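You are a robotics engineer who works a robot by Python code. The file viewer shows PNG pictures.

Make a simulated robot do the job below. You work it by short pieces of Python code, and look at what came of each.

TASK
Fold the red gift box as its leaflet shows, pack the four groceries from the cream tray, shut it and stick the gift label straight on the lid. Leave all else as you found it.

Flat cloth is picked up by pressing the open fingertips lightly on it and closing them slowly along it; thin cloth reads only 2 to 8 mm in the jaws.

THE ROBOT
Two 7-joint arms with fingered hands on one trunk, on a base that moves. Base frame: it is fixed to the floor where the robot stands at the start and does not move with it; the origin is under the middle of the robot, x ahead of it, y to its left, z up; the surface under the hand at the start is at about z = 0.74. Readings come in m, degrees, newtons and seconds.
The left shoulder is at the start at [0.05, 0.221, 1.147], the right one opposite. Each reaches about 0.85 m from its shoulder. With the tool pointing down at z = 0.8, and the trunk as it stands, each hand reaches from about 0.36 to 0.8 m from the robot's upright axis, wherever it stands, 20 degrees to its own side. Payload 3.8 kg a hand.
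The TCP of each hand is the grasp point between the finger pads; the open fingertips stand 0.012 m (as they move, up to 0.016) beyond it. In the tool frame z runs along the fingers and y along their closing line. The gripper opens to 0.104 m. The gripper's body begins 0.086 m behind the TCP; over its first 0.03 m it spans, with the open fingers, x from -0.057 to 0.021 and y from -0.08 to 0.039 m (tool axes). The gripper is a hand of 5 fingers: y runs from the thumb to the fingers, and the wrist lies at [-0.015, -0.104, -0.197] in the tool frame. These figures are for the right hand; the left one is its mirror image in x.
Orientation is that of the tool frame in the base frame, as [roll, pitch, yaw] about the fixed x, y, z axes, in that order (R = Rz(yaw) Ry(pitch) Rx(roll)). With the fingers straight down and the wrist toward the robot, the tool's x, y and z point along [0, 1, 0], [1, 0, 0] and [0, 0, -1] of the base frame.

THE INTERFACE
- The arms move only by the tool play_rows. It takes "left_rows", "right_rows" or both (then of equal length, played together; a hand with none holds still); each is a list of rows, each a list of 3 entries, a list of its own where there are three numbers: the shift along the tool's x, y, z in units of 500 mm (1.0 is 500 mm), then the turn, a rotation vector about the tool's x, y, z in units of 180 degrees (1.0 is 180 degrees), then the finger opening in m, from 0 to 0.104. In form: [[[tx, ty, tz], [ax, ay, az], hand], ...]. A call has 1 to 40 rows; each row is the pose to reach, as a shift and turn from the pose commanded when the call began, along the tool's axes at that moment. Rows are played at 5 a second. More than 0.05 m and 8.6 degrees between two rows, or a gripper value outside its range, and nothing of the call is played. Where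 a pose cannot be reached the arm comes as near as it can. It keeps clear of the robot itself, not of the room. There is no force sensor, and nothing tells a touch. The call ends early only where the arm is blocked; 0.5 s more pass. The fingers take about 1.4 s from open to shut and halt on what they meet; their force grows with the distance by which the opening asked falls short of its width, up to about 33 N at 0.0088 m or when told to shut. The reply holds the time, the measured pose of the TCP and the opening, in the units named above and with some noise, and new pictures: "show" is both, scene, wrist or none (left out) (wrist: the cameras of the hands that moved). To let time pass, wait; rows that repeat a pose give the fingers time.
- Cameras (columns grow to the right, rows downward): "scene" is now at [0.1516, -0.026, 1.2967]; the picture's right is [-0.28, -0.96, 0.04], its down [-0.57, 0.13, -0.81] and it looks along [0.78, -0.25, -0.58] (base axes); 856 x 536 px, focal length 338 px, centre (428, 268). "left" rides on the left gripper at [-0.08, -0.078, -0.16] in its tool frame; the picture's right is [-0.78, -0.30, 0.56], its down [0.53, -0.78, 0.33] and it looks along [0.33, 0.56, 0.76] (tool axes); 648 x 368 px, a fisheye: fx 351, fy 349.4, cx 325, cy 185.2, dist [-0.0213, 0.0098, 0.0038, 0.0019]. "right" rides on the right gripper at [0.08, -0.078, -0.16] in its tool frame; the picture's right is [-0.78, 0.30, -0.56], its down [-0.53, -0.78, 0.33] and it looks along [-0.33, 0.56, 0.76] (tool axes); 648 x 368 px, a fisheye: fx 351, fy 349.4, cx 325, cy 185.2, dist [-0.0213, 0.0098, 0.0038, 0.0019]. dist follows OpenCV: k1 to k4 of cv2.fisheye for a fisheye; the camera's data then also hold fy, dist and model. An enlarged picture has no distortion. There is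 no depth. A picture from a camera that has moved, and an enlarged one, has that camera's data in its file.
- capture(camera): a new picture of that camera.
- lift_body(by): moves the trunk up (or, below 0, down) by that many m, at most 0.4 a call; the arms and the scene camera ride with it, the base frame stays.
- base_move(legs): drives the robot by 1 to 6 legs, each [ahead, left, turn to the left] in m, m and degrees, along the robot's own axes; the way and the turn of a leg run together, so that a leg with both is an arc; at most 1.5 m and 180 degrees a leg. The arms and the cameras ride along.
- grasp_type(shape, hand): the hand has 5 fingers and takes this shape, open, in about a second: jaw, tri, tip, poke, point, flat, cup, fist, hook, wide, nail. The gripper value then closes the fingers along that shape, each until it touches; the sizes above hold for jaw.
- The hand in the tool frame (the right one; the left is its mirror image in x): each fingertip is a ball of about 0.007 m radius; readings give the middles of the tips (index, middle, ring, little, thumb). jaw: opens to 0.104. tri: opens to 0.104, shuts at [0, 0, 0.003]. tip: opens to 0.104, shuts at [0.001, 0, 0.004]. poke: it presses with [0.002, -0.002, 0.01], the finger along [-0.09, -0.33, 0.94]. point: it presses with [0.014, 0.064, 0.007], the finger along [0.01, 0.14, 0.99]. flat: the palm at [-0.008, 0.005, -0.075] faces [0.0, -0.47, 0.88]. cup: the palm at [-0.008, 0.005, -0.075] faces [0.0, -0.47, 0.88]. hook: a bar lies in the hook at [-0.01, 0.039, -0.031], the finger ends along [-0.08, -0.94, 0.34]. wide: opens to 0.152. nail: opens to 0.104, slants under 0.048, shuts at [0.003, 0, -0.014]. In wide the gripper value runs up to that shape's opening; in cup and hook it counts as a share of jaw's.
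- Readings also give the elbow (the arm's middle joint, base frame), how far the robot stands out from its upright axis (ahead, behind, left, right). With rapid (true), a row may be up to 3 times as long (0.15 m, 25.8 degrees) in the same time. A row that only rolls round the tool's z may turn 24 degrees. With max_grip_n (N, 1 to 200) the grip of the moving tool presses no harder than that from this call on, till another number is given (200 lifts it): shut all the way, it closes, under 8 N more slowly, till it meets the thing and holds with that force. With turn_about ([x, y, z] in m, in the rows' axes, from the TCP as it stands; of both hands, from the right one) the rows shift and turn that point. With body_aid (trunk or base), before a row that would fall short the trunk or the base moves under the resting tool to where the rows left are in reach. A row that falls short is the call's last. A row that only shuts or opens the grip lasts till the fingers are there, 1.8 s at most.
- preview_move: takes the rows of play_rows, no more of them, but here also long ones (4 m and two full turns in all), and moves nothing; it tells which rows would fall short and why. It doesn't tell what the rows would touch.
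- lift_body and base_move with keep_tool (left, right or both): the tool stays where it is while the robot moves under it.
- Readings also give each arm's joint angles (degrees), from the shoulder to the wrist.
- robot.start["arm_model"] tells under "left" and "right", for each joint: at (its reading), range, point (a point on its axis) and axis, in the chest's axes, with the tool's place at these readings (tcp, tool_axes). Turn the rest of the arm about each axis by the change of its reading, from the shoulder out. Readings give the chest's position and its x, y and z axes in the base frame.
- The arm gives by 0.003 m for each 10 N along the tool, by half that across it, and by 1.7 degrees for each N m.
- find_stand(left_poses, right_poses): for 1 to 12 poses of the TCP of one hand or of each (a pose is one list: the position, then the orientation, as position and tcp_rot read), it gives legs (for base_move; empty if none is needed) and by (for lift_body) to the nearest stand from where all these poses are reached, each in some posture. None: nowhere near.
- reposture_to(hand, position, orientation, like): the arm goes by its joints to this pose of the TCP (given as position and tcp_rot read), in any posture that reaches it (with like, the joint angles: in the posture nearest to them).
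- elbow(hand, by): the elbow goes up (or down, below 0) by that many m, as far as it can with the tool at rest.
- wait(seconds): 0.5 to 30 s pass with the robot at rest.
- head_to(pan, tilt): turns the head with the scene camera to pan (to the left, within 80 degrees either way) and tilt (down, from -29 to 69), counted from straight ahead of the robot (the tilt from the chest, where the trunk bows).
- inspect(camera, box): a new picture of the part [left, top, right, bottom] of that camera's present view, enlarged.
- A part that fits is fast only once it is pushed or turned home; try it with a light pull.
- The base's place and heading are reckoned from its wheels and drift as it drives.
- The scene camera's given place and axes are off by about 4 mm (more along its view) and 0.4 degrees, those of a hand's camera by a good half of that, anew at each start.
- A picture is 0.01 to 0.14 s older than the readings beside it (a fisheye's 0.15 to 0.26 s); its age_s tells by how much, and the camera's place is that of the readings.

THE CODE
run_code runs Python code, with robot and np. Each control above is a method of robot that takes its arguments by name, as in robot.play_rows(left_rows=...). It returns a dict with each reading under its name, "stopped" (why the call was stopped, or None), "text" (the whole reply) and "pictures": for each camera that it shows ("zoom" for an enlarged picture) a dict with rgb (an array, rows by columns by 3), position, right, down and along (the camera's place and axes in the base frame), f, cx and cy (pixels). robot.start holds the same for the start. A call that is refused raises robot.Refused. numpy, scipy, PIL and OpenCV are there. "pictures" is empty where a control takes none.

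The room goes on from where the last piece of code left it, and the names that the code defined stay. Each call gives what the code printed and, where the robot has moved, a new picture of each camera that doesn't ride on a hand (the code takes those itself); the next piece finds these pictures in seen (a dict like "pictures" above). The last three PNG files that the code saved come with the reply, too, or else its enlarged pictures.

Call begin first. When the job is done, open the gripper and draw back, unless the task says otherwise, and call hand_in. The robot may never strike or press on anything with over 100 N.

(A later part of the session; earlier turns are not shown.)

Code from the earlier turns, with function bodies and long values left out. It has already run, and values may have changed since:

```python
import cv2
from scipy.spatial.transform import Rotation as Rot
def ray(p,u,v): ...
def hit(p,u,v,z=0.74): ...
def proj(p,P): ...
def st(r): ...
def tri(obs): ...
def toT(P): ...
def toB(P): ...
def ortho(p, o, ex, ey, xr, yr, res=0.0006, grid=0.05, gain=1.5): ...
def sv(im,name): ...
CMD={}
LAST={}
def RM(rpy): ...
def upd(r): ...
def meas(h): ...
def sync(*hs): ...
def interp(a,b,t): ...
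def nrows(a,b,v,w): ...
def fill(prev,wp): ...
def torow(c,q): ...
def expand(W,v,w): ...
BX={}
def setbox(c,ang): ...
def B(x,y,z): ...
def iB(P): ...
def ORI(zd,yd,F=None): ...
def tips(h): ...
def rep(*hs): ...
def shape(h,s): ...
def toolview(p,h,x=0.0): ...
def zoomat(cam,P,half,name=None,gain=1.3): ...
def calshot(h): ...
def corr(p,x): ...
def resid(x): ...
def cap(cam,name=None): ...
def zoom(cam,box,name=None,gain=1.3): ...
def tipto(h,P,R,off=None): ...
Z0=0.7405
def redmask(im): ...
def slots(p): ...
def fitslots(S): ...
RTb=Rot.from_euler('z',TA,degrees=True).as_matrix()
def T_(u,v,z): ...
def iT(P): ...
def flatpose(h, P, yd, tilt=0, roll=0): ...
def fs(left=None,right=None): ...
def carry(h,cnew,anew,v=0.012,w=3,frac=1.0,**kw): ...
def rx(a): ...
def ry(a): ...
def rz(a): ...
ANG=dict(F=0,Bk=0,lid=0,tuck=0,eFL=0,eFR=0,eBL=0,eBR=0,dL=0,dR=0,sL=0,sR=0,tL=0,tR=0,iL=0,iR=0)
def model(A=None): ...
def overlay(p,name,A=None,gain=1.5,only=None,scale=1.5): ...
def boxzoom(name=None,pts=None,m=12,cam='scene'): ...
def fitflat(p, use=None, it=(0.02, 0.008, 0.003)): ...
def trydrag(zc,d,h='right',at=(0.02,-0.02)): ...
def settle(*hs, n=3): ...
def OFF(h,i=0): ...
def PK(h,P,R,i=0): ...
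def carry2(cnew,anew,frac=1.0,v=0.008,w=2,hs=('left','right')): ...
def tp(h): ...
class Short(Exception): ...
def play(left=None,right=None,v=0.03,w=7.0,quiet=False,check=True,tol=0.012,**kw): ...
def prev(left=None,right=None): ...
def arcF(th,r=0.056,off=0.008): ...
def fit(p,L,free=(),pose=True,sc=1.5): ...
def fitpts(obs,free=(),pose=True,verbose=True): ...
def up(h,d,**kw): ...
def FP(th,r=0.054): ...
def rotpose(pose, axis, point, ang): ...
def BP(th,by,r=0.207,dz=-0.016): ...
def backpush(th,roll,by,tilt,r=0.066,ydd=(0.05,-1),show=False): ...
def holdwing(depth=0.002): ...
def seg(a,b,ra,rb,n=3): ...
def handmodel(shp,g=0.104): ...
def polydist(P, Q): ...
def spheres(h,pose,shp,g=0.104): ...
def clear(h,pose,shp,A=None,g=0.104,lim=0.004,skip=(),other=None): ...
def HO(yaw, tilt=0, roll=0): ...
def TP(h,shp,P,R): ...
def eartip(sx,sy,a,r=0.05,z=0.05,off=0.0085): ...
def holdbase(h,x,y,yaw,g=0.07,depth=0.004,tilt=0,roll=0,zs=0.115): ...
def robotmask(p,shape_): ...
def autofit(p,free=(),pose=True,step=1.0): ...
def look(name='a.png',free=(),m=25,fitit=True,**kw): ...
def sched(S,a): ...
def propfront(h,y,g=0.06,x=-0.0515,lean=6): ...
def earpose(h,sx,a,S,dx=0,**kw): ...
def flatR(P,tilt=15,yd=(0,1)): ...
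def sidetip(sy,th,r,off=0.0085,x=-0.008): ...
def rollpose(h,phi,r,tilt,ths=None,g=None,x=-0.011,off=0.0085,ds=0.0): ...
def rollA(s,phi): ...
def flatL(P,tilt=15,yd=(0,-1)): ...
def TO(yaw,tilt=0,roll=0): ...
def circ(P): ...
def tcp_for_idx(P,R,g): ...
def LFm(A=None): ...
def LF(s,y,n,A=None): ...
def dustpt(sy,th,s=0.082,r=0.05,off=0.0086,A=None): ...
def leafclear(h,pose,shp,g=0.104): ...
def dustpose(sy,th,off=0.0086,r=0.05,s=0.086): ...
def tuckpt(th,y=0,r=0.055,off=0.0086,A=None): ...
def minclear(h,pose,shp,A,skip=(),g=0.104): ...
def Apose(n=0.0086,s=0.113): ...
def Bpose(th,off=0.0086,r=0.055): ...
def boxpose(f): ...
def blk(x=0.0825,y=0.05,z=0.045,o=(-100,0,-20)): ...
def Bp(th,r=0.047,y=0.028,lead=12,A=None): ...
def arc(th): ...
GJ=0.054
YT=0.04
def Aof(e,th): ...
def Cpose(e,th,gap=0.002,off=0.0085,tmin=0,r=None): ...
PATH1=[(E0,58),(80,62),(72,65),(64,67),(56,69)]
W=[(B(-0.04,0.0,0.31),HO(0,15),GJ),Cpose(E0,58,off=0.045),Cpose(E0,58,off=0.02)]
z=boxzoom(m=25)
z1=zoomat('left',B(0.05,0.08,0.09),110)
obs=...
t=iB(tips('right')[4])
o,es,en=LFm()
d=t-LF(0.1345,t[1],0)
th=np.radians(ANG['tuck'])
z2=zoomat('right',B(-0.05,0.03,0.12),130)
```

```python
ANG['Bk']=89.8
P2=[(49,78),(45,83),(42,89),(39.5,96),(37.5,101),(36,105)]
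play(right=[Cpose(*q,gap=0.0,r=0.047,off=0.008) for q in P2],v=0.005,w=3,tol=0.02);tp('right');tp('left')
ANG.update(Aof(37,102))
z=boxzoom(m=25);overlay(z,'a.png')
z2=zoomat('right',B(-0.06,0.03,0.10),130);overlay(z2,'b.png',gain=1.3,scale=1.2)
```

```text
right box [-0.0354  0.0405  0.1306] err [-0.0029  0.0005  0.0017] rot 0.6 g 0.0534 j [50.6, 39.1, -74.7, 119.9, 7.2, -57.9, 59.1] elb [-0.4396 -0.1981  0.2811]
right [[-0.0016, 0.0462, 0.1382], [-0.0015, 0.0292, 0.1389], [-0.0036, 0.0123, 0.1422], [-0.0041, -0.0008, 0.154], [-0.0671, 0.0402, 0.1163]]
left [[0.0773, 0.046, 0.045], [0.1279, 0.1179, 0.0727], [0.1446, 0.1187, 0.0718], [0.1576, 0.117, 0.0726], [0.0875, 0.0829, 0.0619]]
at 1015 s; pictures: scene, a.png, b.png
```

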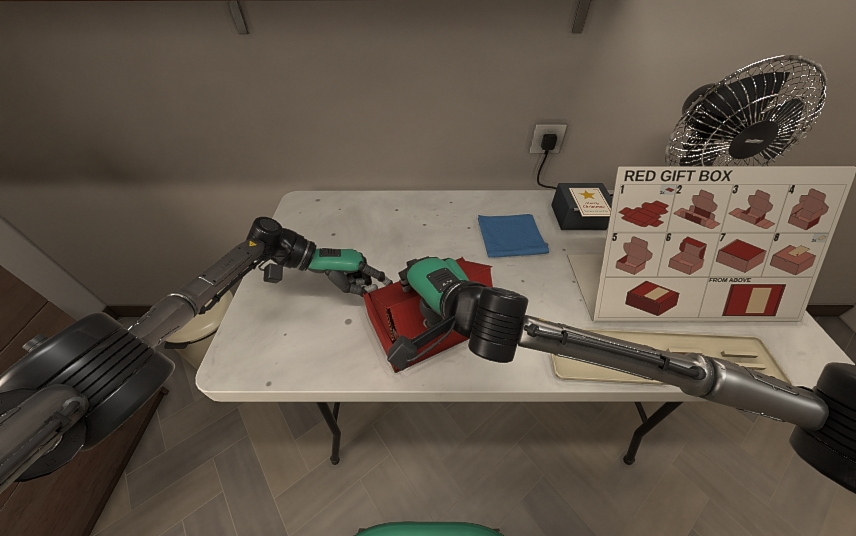

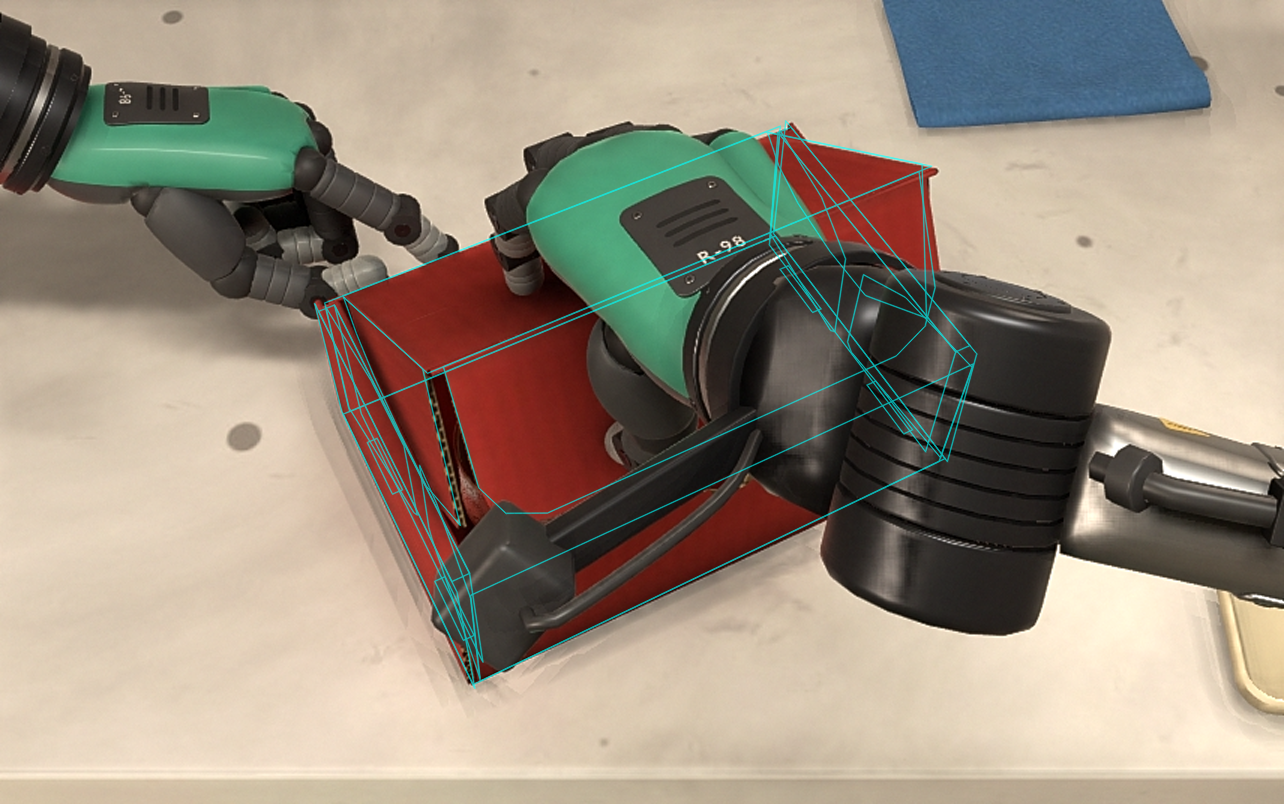

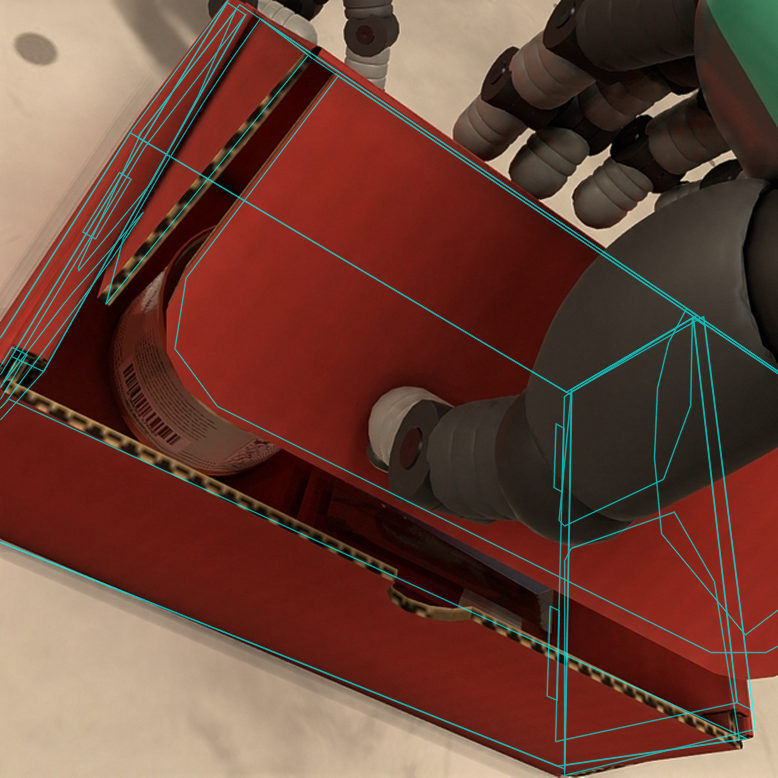

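```python
for q in((100,428),(300,527),(600,678)): print('wall',iB(hit(z2,q[0]/1.2,q[1]/1.2,Z0+0.0767)))
for q in((240,430),(400,514),(650,643)): print('tip',[iB(hit(z2,q[0]/1.2,q[1]/1.2,Z0+zz))[[0,1]].round(4) for zz in(0.093,0.096,0.099)])
fit(z,[(429,374,'lid',2),(935,172,'lid',1),(464,526,'dL',5)],free=('lid',),pose=False)
e=180-ANG['Bk']-ANG['lid']
for th in(96,98,100,102): print(e,th,tuckpt(th,0,0.0695,0.0014)[[0,2]].round(4))
```

```text
wall [-0.0718  0.0875  0.0767]
wall [-0.073   0.0394  0.0767]
wall [-0.0757 -0.0505  0.0767]
tip [array([-0.0686,  0.0654]), array([-0.0704,  0.0664]), array([-0.0721,  0.0675])]
tip [array([-0.0696,  0.0249]), array([-0.0714,  0.0267]), array([-0.0731,  0.0285])]
tip [array([-0.0711, -0.0514]), array([-0.0728, -0.0482]), array([-0.0745, -0.0449])]
box [ 0.1474 -0.4253] yaw 27.7 {'lid': 53.7} res [-0.1  1.8 -1.7 -1.7 -2.3  0.9]
36.48063498067794 96 [-0.075   0.0975]
36.48063498067794 98 [-0.073   0.0962]
36.48063498067794 100 [-0.0708  0.0951]
36.48063498067794 102 [-0.0687  0.094 ]
at 1015 s; pictures: none, as the robot has not moved
```

```python
play(right=[Cpose(*q,gap=0.0,r=0.047,off=0.008) for q in [(35.5,108),(34,111)]],v=0.004,w=3,tol=0.02);tp('right')
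ANG.update(Aof(34.5,105))
z2=zoomat('right',B(-0.06,0.03,0.09),130);overlay(z2,'b.png',gain=1.3,scale=1.2)
```

```text
right box [-0.0316  0.04    0.1248] err [-0.0021 -0.      0.0023] rot 0.3 g 0.0539 j [50.5, 39.1, -75.9, 118.7, 5.2, -56.2, 61.2] elb [-0.4418 -0.1987  0.2776]
right [[0.0022, 0.0455, 0.1323], [0.001, 0.0279, 0.1333], [-0.0001, 0.0116, 0.1366], [-0.0008, -0.0016, 0.1484], [-0.0631, 0.04, 0.1101]]
at 1016 s; pictures: scene, b.png
```

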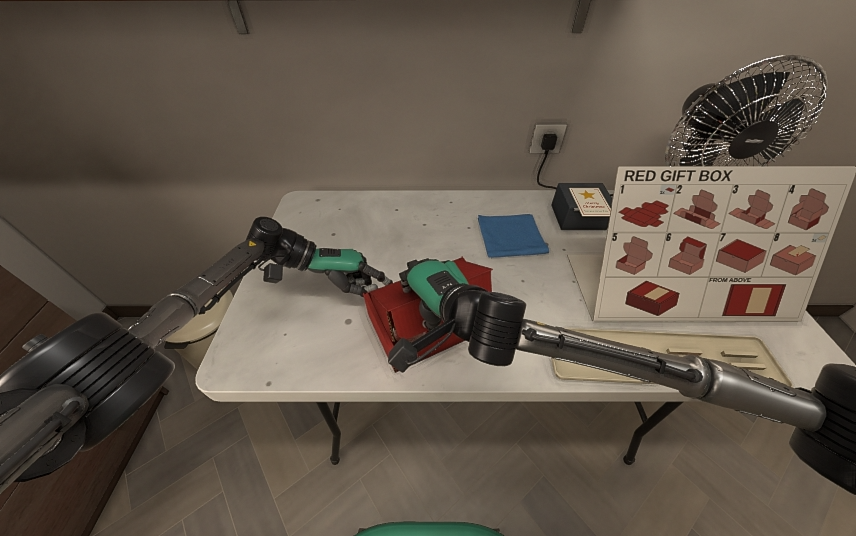

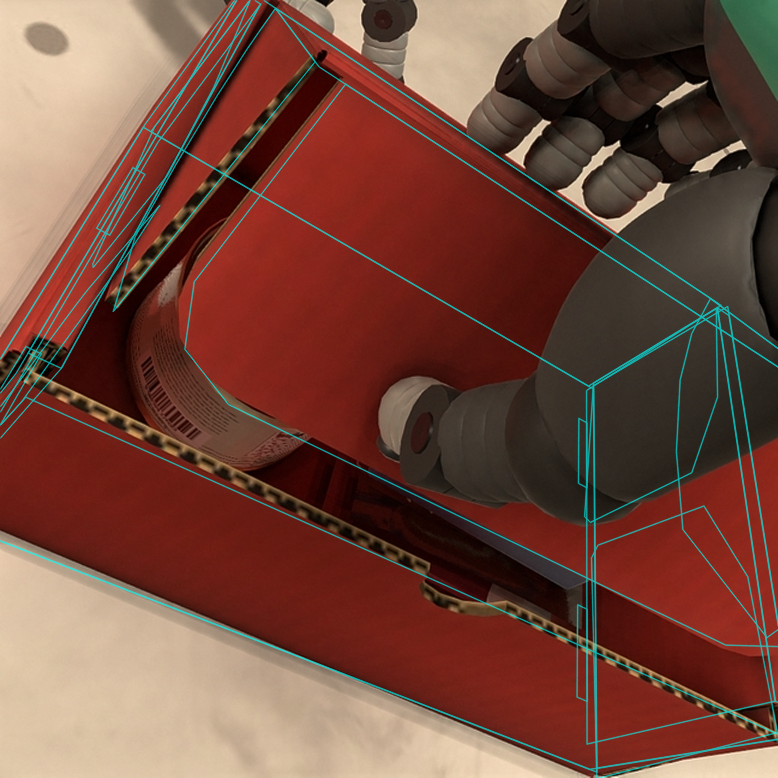

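```python
P3=[(31,111.5),(28,111),(25.5,109)]
for q in P3:
    ps=Cpose(*q,gap=0.0,r=0.046,off=0.008);print(iB(ps[0]+ps[1]@[0,-0.034,0.003]),end=' ')
play(right=[Cpose(*q,gap=0.0,r=0.046,off=0.008) for q in P3],v=0.004,w=3,tol=0.02);tp('right');tp('left')
ANG.update(Aof(26.5,103))
z2=zoomat('right',B(-0.06,0.03,0.08),130);overlay(z2,'b.png',gain=1.3,scale=1.2)
z=boxzoom(m=25);overlay(z,'a.png')
```

```text
[-0.0612  0.04    0.1019] [-0.0627  0.04    0.0952] [-0.065   0.04    0.0898] right box [-0.0373  0.0409  0.11  ] err [-0.0009  0.0009  0.0016] rot 0.3 g 0.054 j [43.0, 41.1, -75.5, 119.1, -11.2, -49.9, 68.3] elb [-0.4677 -0.1925  0.2611]
right [[-0.0049, 0.0469, 0.1224], [-0.0057, 0.03, 0.1233], [-0.0076, 0.0125, 0.1259], [-0.0099, -0.0007, 0.1374], [-0.0665, 0.0409, 0.0913]]
left [[0.078, 0.0441, 0.0448], [0.1285, 0.1178, 0.0725], [0.1452, 0.1188, 0.0717], [0.1583, 0.1171, 0.0724], [0.0884, 0.0826, 0.0618]]
at 1018 s; pictures: scene, b.png, a.png
```

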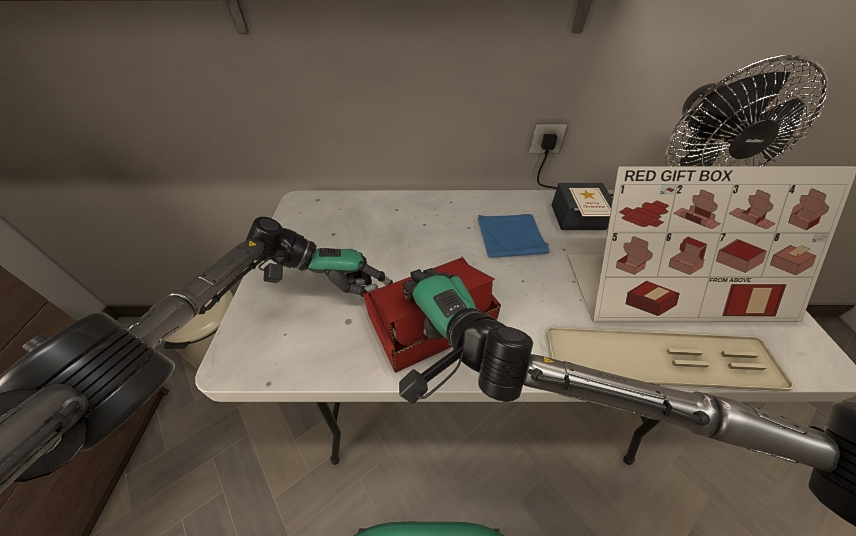

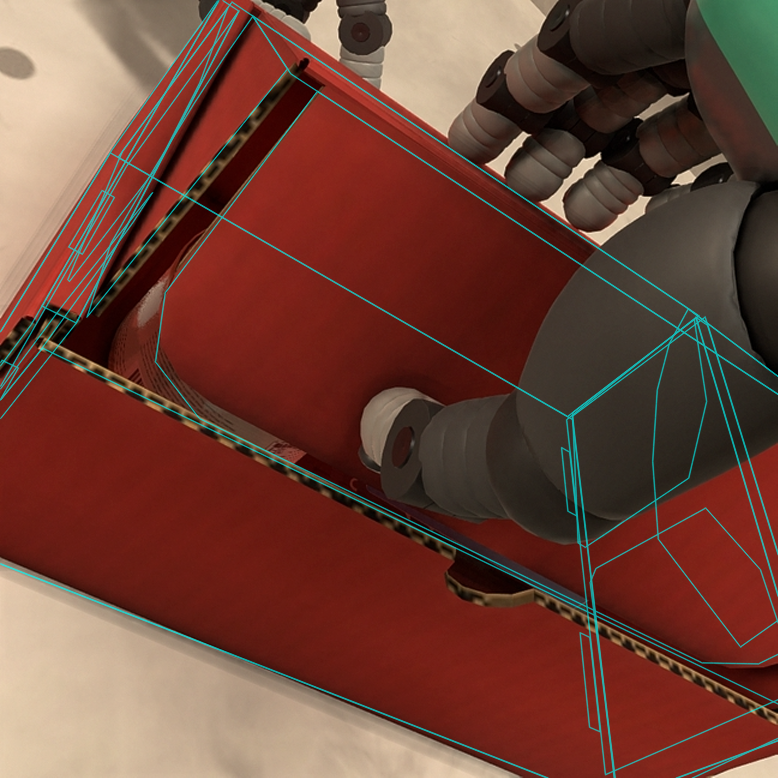

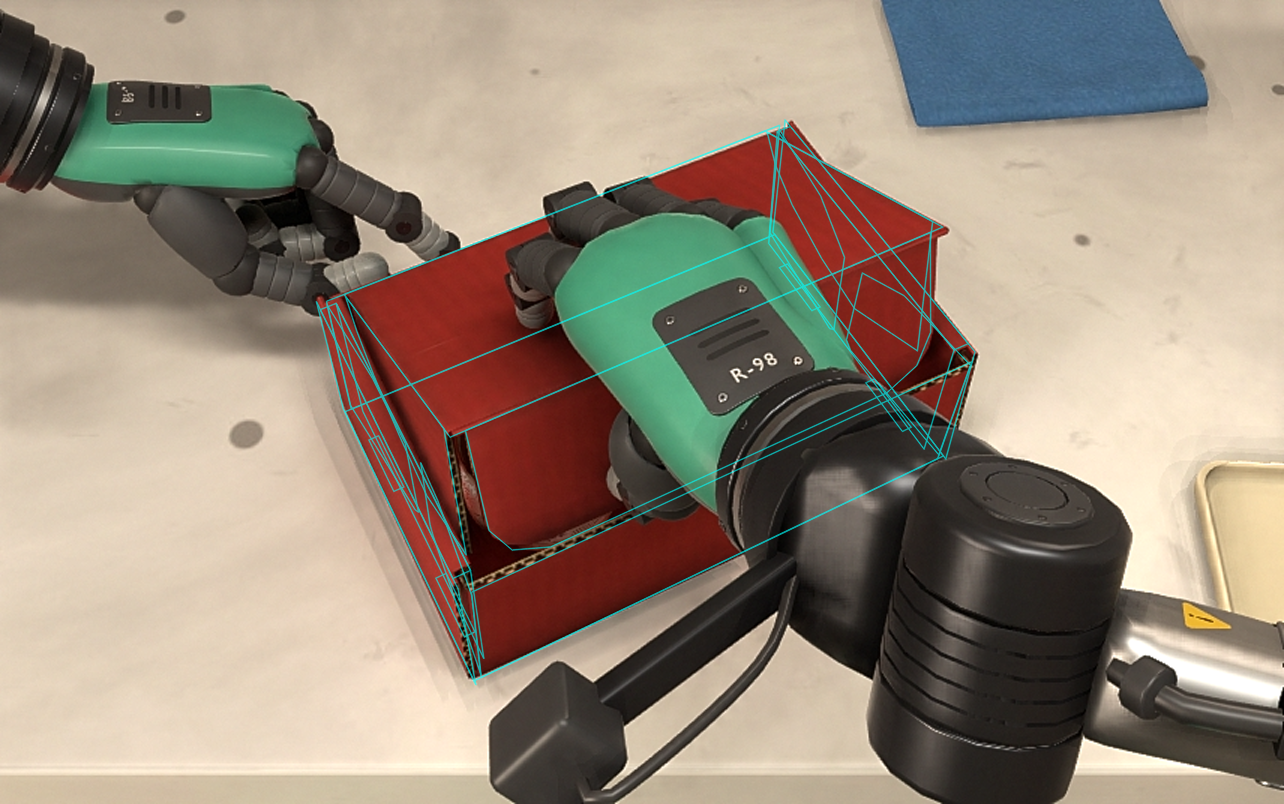

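```python
def Fpose(e,tau,s=0.088,y=YT,off=0.0085):
    F=LF(s,y,-off,Aof(e,90));R=HO(0,tau)
    return (B(*F)-R@np.array([0,0.034,0.004]),R)
cur=CMD['right'];Fc=iB(cur[0]+cur[1]@[0,0.034,0.004]);o,es,en=LFm(Aof(25.5,90));s0=(Fc-o)@es;print(s0,(Fc-o)@en,np.degrees(np.arcsin(cur[1][2,1])))
P4=[(23,24),(20.5,19.5),(18,14),(15,8),(12,3),(8,-1),(4,-3),(0,-4)]
for e,tau in P4:
    ps=Fpose(e,tau,s0);print(e,iB(ps[0]+ps[1]@[0,-0.034,0.003]).round(4),clear('right',ps,'jaw',A=Aof(e,98),g=GJ,lim=0.003,other=('left',meas('left'),'point')))
play(right=[Fpose(e,tau,s0) for e,tau in P4],v=0.005,w=4,tol=0.02);tp('right')
ANG.update(Aof(1.5,88))
z2=zoomat('right',B(-0.05,0.04,0.07),150,'b.png')
z=boxzoom(m=25);overlay(z,'a.png')
z1=zoomat('left',B(0.0,0.08,0.075),150,'c.png')
```

```text
0.08575097752736319 -0.007903910024565176 27.909626959856496
23 [-0.0686  0.04    0.0913] ['idx-lid 1', 'mid-lid 0', 'thumb-tuck -4']
20.5 [-0.0722  0.04    0.0929] ['idx-lid 1', 'mid-lid 0', 'thumb-tuck 1']
18 [-0.0756  0.04    0.0958] ['idx-lid 1', 'mid-lid 0']
15 [-0.0785  0.04    0.0986] ['idx-lid 1', 'mid-lid 0']
12 [-0.0805  0.04    0.1003] ['idx-lid 1', 'mid-lid 0']
8 [-0.0821  0.04    0.0992] ['idx-lid 1', 'mid-lid 0']
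4 [-0.0832  0.04    0.0957] ['idx-lid 1', 'mid-lid 0']
0 [-0.084   0.04    0.0909] ['idx-lid 1', 'mid-lid 0']
right box [-0.0492  0.0391  0.0939] err [ 0.0006 -0.0009  0.0023] rot 0.3 g 0.0538 j [58.5, 32.1, -76.1, 109.0, 34.4, -69.7, 48.0] elb [-0.3896 -0.1864  0.2932]
right [[-0.0159, 0.0452, 0.0885], [-0.0154, 0.0282, 0.0888], [-0.0156, 0.0107, 0.092], [-0.0115, -0.0024, 0.1031], [-0.084, 0.0391, 0.0932]]
at 1021 s; pictures: scene, b.png, a.png, c.png
```

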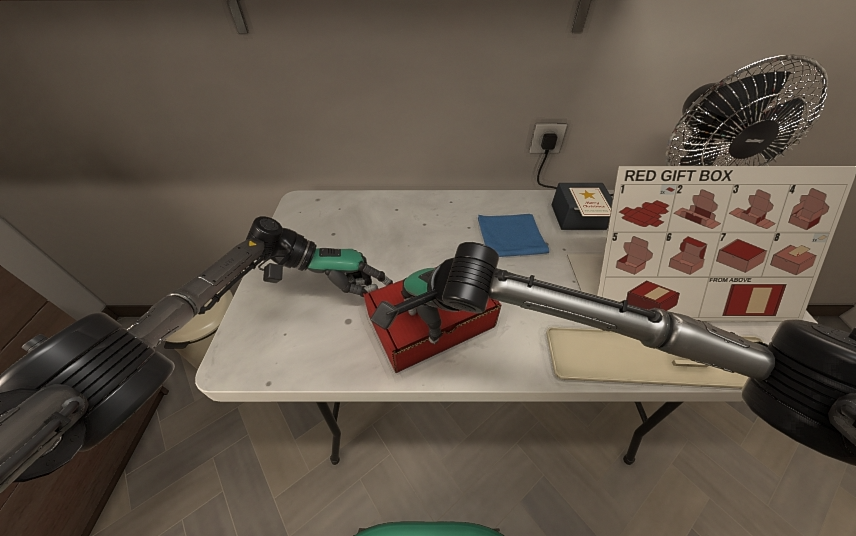

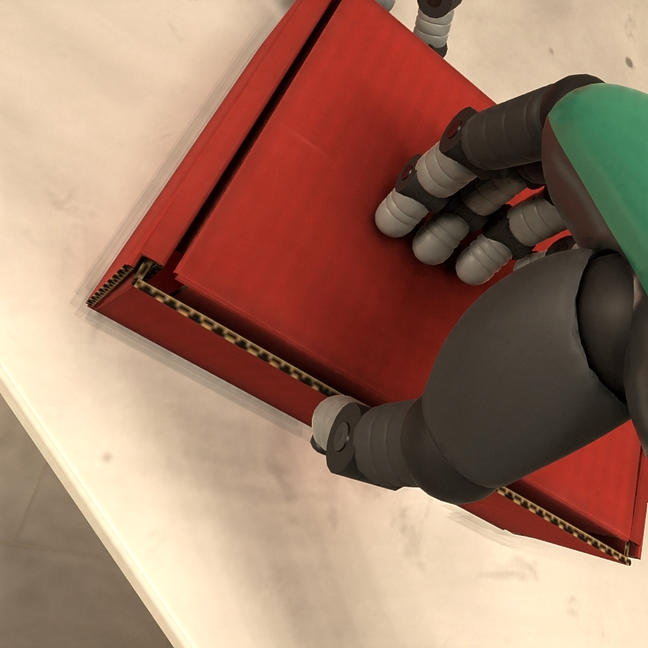

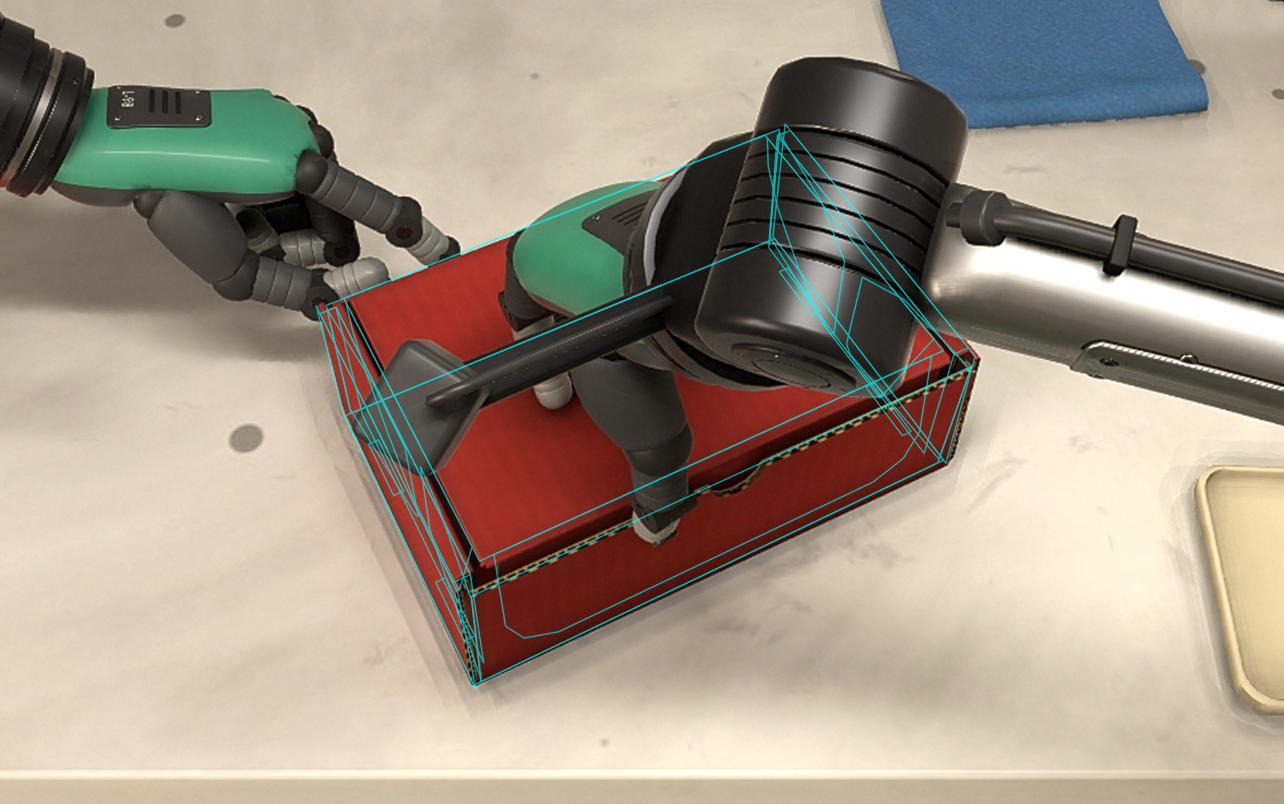

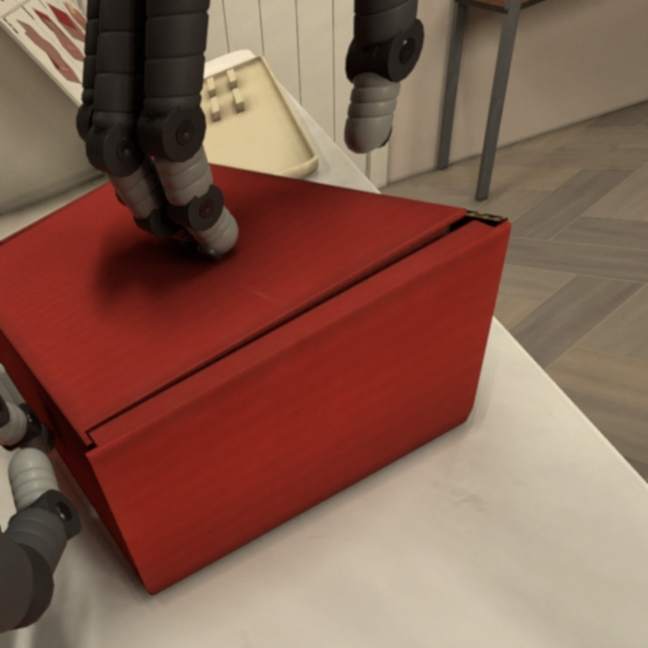

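```python
play(right=[Fpose(-1.5,-4,s0),Fpose(-3,-4,s0)],v=0.002,tol=0.02);tp('right')
upd(robot.wait(seconds=25));tp('right')
zA=zoomat('left',B(-0.04,0.09,0.075),70,'a.png')
play(right=[(CMD['right'][0]+[0,0,0.012],None)],v=0.002,quiet=True)
play(right=[(CMD['right'][0]+[0,0,0.04],None)],v=0.01,quiet=True)
upd(robot.wait(seconds=3))
zB=zoomat('left',B(-0.04,0.09,0.075),70,'b.png')
upd(robot.wait(seconds=20))
zC=zoomat('left',B(-0.04,0.09,0.075),70,'c.png')
```

```text
right box [-0.0503  0.0387  0.0894] err [-0.0001 -0.0013  0.0023] rot 0.2 g 0.0534 j [58.1, 32.0, -76.3, 108.7, 33.9, -69.4, 48.2] elb [-0.3947 -0.1883  0.2928]
right [[-0.0165, 0.0457, 0.0834], [-0.0164, 0.0277, 0.0833], [-0.0167, 0.0103, 0.0875], [-0.0126, -0.0029, 0.0985], [-0.085, 0.0387, 0.0887]]
right [[-0.0161, 0.0468, 0.0836], [-0.0165, 0.0294, 0.083], [-0.0168, 0.0113, 0.0869], [-0.0127, -0.0019, 0.098], [-0.0851, 0.0398, 0.0883]]
at 1073 s; pictures: scene, a.png, b.png, c.png
```

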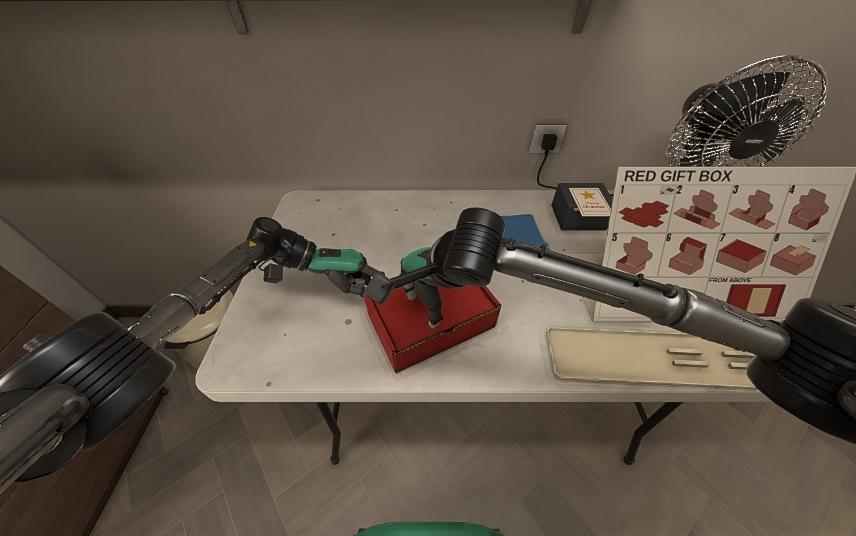

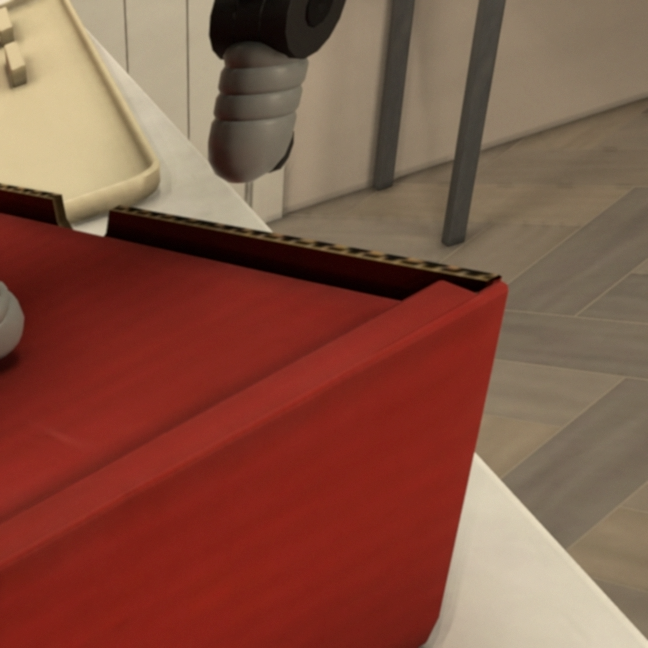

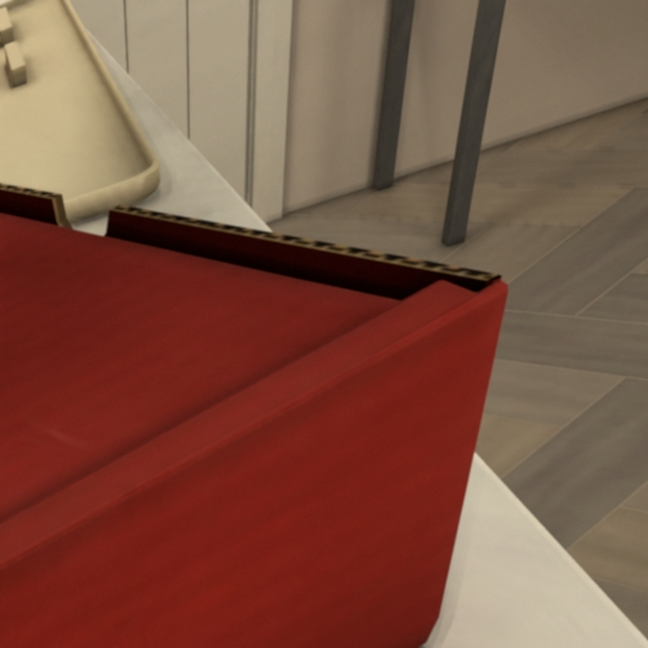

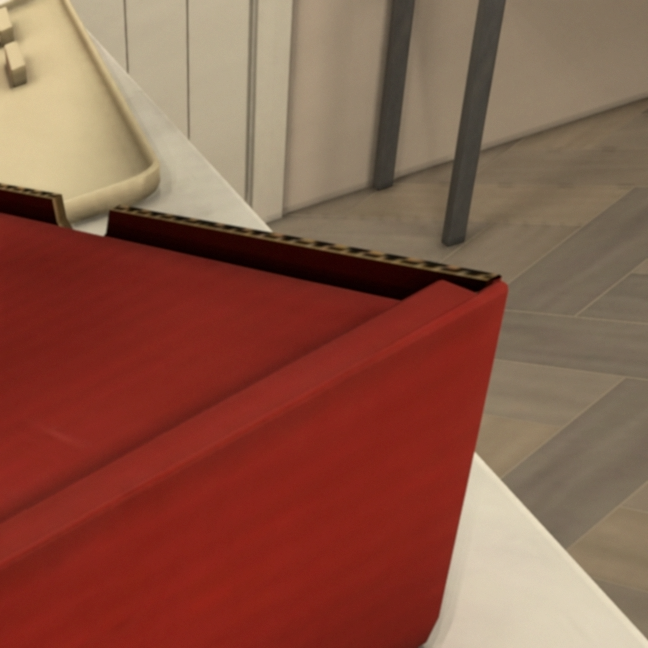

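```python
pl,Rl_,_=CMD['left']
play(left=[(pl+BX['R']@[0.015,0.0,0.0],None),(pl+BX['R']@[0.015,0.10,0.05],None),(T_(0.12,-0.12,0.22),TO(-40,10))],v=0.02,quiet=True)
play(right=[(T_(0.07,-0.66,0.2),TO(50,0))],quiet=True)
ANG.update(Aof(-1.5,86))
z=boxzoom('b.png',m=25);autofit(z,());overlay(z,'a.png')
zl=zoomat('scene',T_(0.45,-0.83,0.078),28,'c.png')
```

```text
shift [-0.0012 -0.0006] dyaw -0.4 box [ 0.1466 -0.4263] yaw 27.2 {}
at 1079 s; pictures: scene, b.png, a.png, c.png
```

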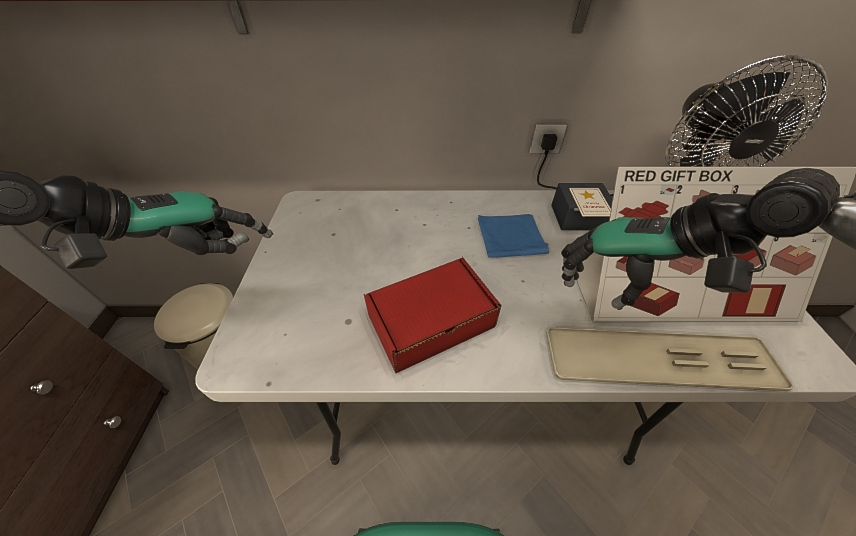

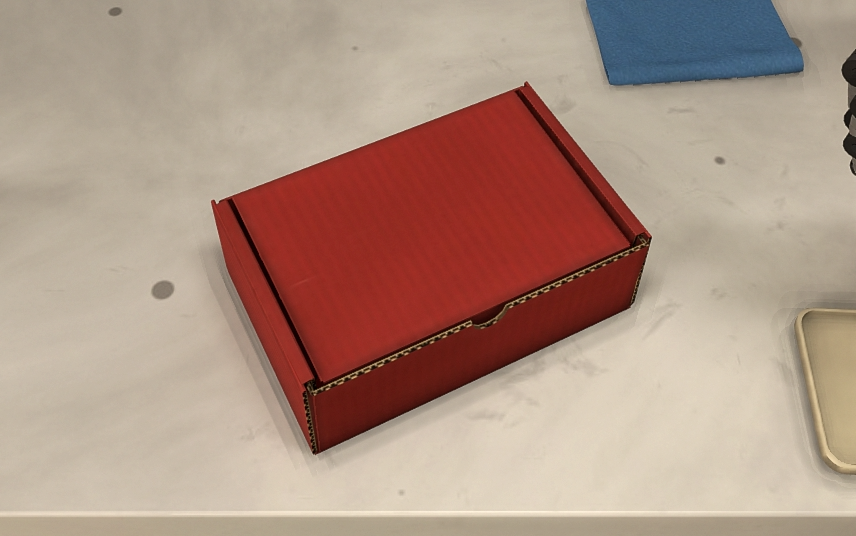

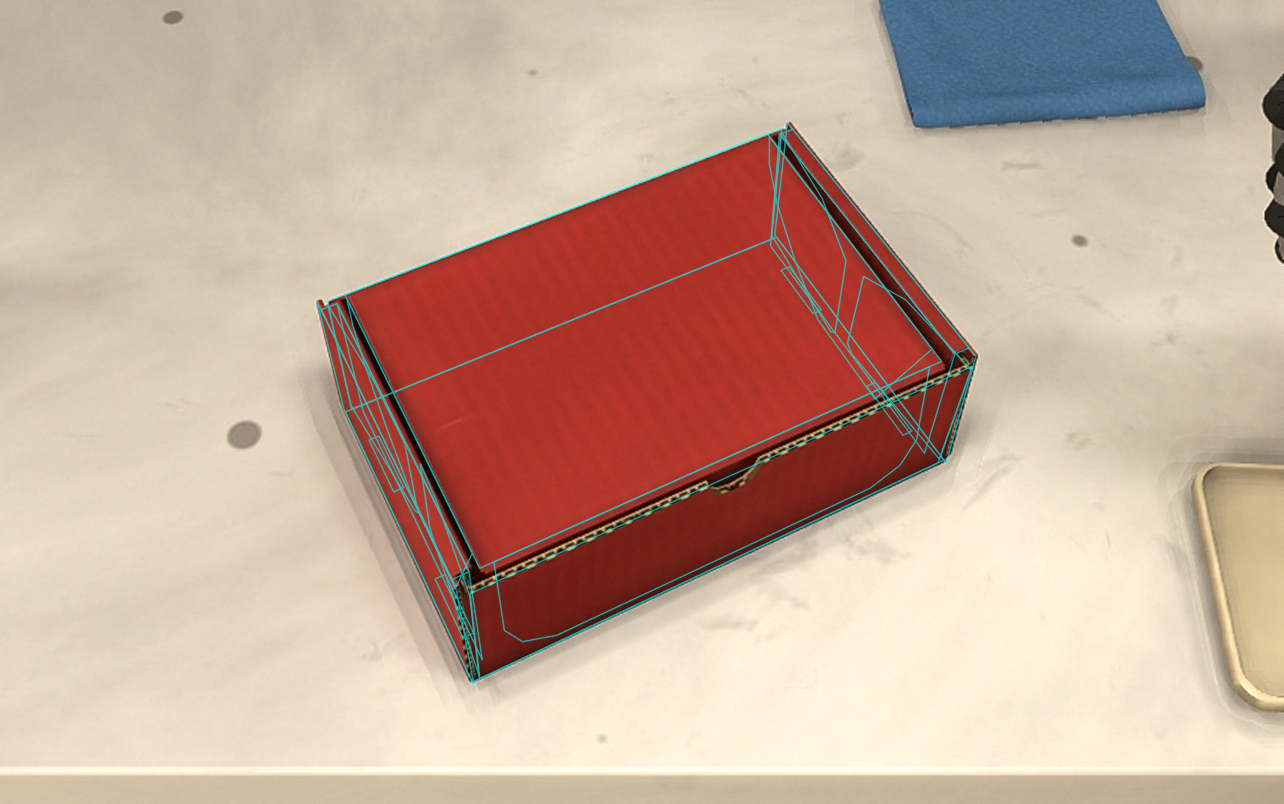

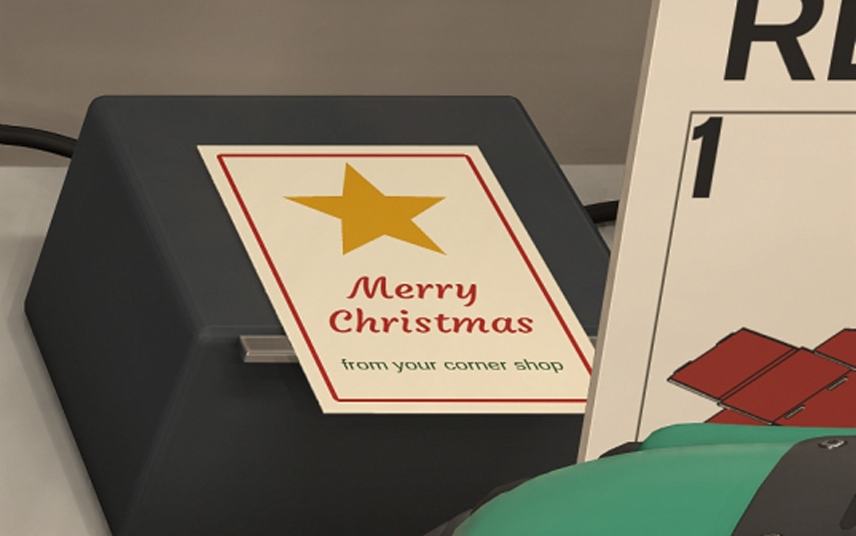

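```python
play(right=[(T_(-0.02,-0.74,0.16),TO(20,10))],quiet=True)
play(right=[(T_(0.0,-0.62,0.13),TO(20,10))],quiet=True)
r=upd(robot.head_to(pan=-35,tilt=38))
p=cap('scene');u,v=proj(p,T_(0.175,-1.06,0.045))[0];print(u,v)
zf=zoom('scene',[u-62,v-42,u+62,v+36],'a.png',gain=1.2)
zl=zoomat('scene',T_(0.43,-0.81,0.06),40,'b.png')
```

```text
508.4946437901782 251.73780923596107
at 1084 s; pictures: scene, a.png, b.png
```

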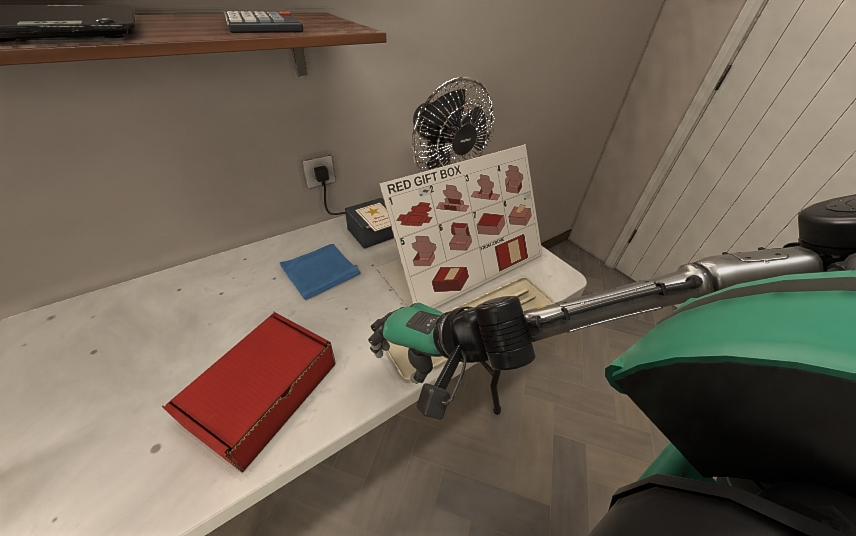

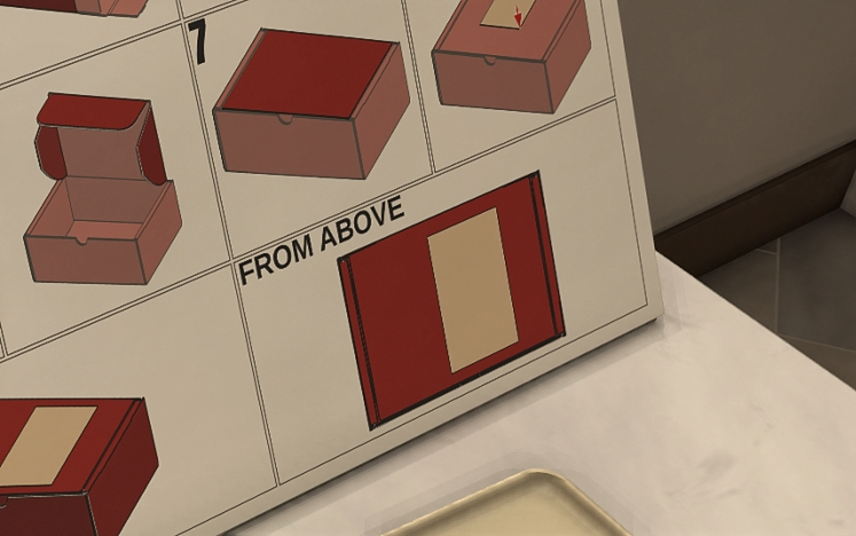

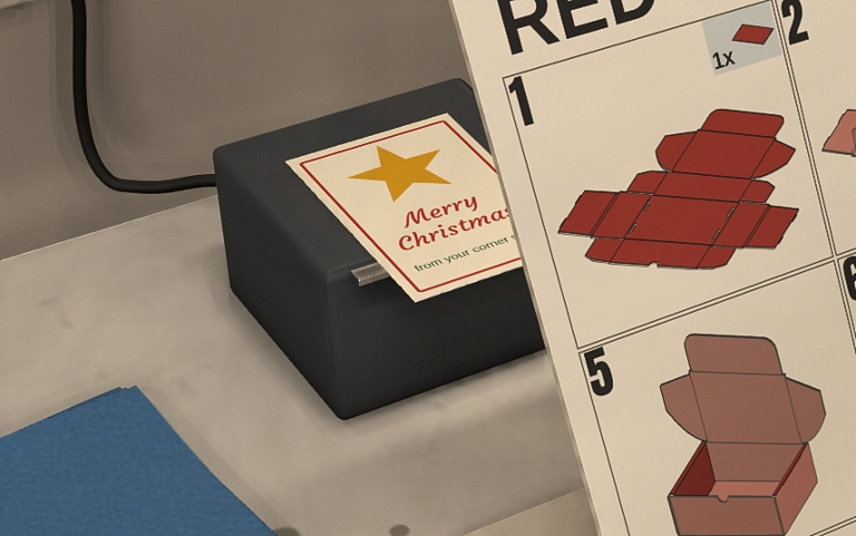

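```python
src=np.float32([(337,258),(540,170),(566,335),(370,431)])
Wm,Hm=0.2198,0.1420
dst=np.float32([(0,0),(Wm,0),(Wm,Hm),(0,Hm)])*4000+40
Hh=cv2.getPerspectiveTransform(src,dst)
im=cv2.warpPerspective(np.clip(zf['rgb']*1.5,0,255).astype(np.uint8),Hh,(int(Wm*4000+80),int(Hm*4000+80)),flags=cv2.INTER_CUBIC);sv(im,'a.png')
L=cv2.perspectiveTransform(np.float32([[(428,237),(496,207),(518,341),(452,374)]]),Hh)[0]
L=(L-40)/4000;Lb=np.c_[Hm/2-L[:,1],Wm/2-L[:,0]];print(Lb.round(4),Lb.mean(0))
```

```text
[[ 0.057   0.018 ]
 [ 0.0571 -0.0568]
 [-0.0569 -0.0567]
 [-0.0577  0.0181]] [-0.0001 -0.0193]
at 1084 s; pictures: a.png
```

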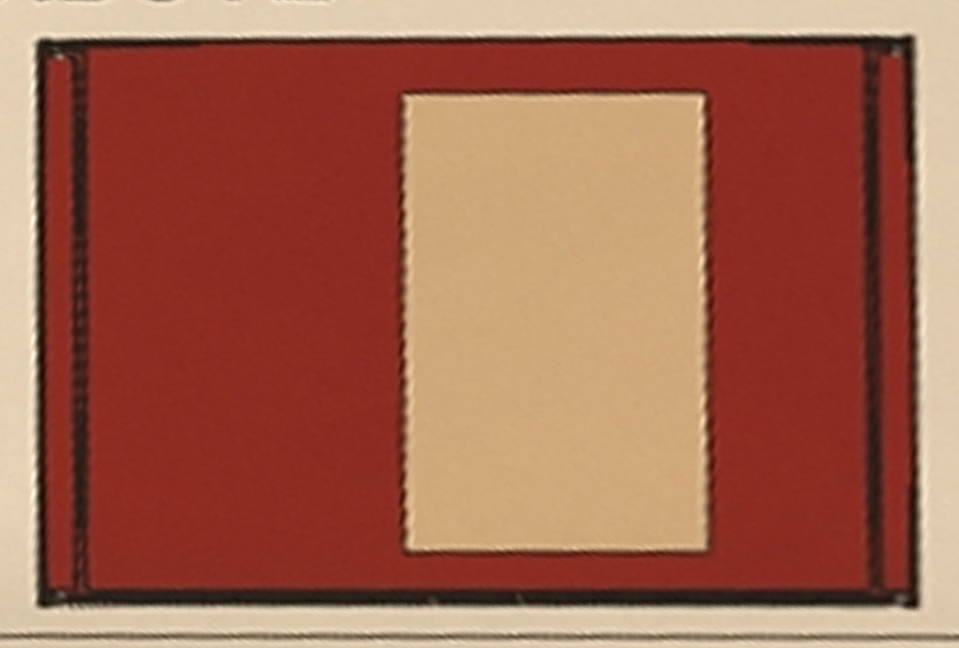

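```python
LT=np.array([0.0,-0.0193])
for q in((286,160),(415,302),(447,113)): print(iT(hit(zl,*q,Z0+0.078)))
print('disp',iT(hit(zl,343,418,Z0)),iT(hit(zl,327,277,Z0+0.076)),'bar',iT(hit(zl,352,272,Z0+0.077)),iT(hit(zl,357,283,Z0+0.075)))
def RL(psi,pitch=0,roll=0):
    z=np.array([np.sin(np.radians(psi)),-np.cos(np.radians(psi)),0]);return ORI(z,[0,0,-1],RTb)@rx(-pitch)@rz(roll)
print((RTb.T@RL(15,10)).round(2))
def pose6(p,R): return [float(a) for a in p]+[float(a) for a in Rot.from_matrix(R).as_euler('xyz',degrees=True)]
G=T_(0.404,-0.803,0.078)
for psi in(0,15,25):
    R=RL(psi);r=robot.find_stand(left_poses=[pose6(G,R),pose6(G-R[:,2]*0.1,R),pose6(G-R[:,2]*0.1+[0,0,0.06],R)])
    print(psi,r['text'][:300])
print(LAST['robot x, y, heading'],LAST['chest position'],LAST['stands out'])
```

```text
[ 0.5072 -0.785   0.078 ]
[ 0.3924 -0.7841  0.078 ]
[ 0.5064 -0.8601  0.078 ]
disp [ 0.432  -0.7668  0.    ] [ 0.4268 -0.7637  0.076 ] bar [ 0.4236 -0.7729  0.077 ] [ 0.4186 -0.7724  0.075 ]
[[-0.97 -0.04  0.25]
 [-0.26  0.17 -0.95]
 [ 0.   -0.98 -0.17]]
0 legs: [[0.225, -0.15, 0.0]]
by: -0.2
15 legs: [[0.225, -0.075, 0.0]]
by: -0.2
25 legs: [[0.15, -0.15, 0.0]]
by: -0.2
[0.2249, 0.3067, -50.4] [0.2238, 0.3083, 1.1978] [0.536, 0.381, 0.576, 0.578]
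at 1084 s; pictures: scene
```

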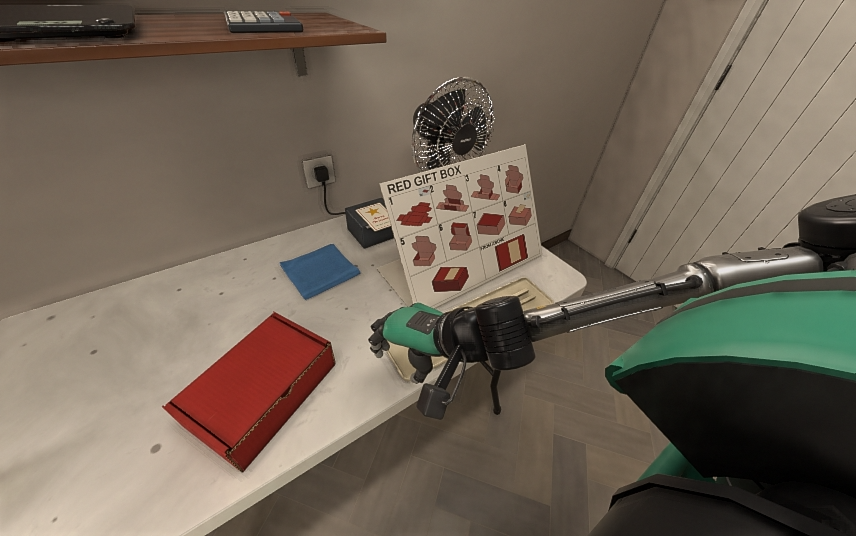

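```python
play(right=[(T_(-0.03,-0.72,0.22),TO(25,10),0.04)],quiet=True)
rb=iT([*LAST['robot x, y, heading'][:2],0]);print(rb)
r=upd(robot.base_move(legs=[[-0.335-rb[0],-0.52-rb[1],0],[0,0,-35]]));print(r['stopped'],r['robot x, y, heading'],iT([*r['robot x, y, heading'][:2],0]));sync()
r=upd(robot.lift_body(by=-0.09,keep_tool='both'));print(r['stopped']);sync()
r=upd(robot.head_to(pan=10,tilt=40))
print(iT(CMD['left'][0]),iT(CMD['right'][0]),iT(LAST['chest position']),LAST['stands out']);rep()
```

```text
Traceback (most recent call last):
  File "code178", line 1, in <module>
    play(right=[(T_(-0.03,-0.72,0.22),TO(25,10),0.04)],quiet=True)
    ~~~~^^^^^^^^^^^^^^^^^^^^^^^^^^^^^^^^^^^^^^^^^^^^^^^^^^^^^^^^^^
  File "code35", line 10, in play
    if not t.startswith('every row'): raise Short('preview (chunk %d of %d rows): '%(i//40,N)+t.split('\nleft fingertips')[0].split('\nright fingertips')[0])
                                      ^^^^^^^^^^^^^^^^^^^^^^^^^^^^^^^^^^^^^^^^^^^^^^^^^^^^^^^^^^^^^^^^^^^^^^^^^^^^^^^^^^^^^^^^^^^^^^^^^^^^^^^^^^^^^^^^^^^^^^^
Short: preview (chunk 0 of 5 rows): right hand would fall short: row 1, 2, 3, 4, 5 (row 1: joint 4 at its end (1 is at the shoulder); short by 0.018 m and 1.0 degrees; the last pose is in reach with the trunk moved by 0.05 m; with body_aid the robot looks for a place from which the rows are in reach)
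at 1084 s; pictures: scene
```

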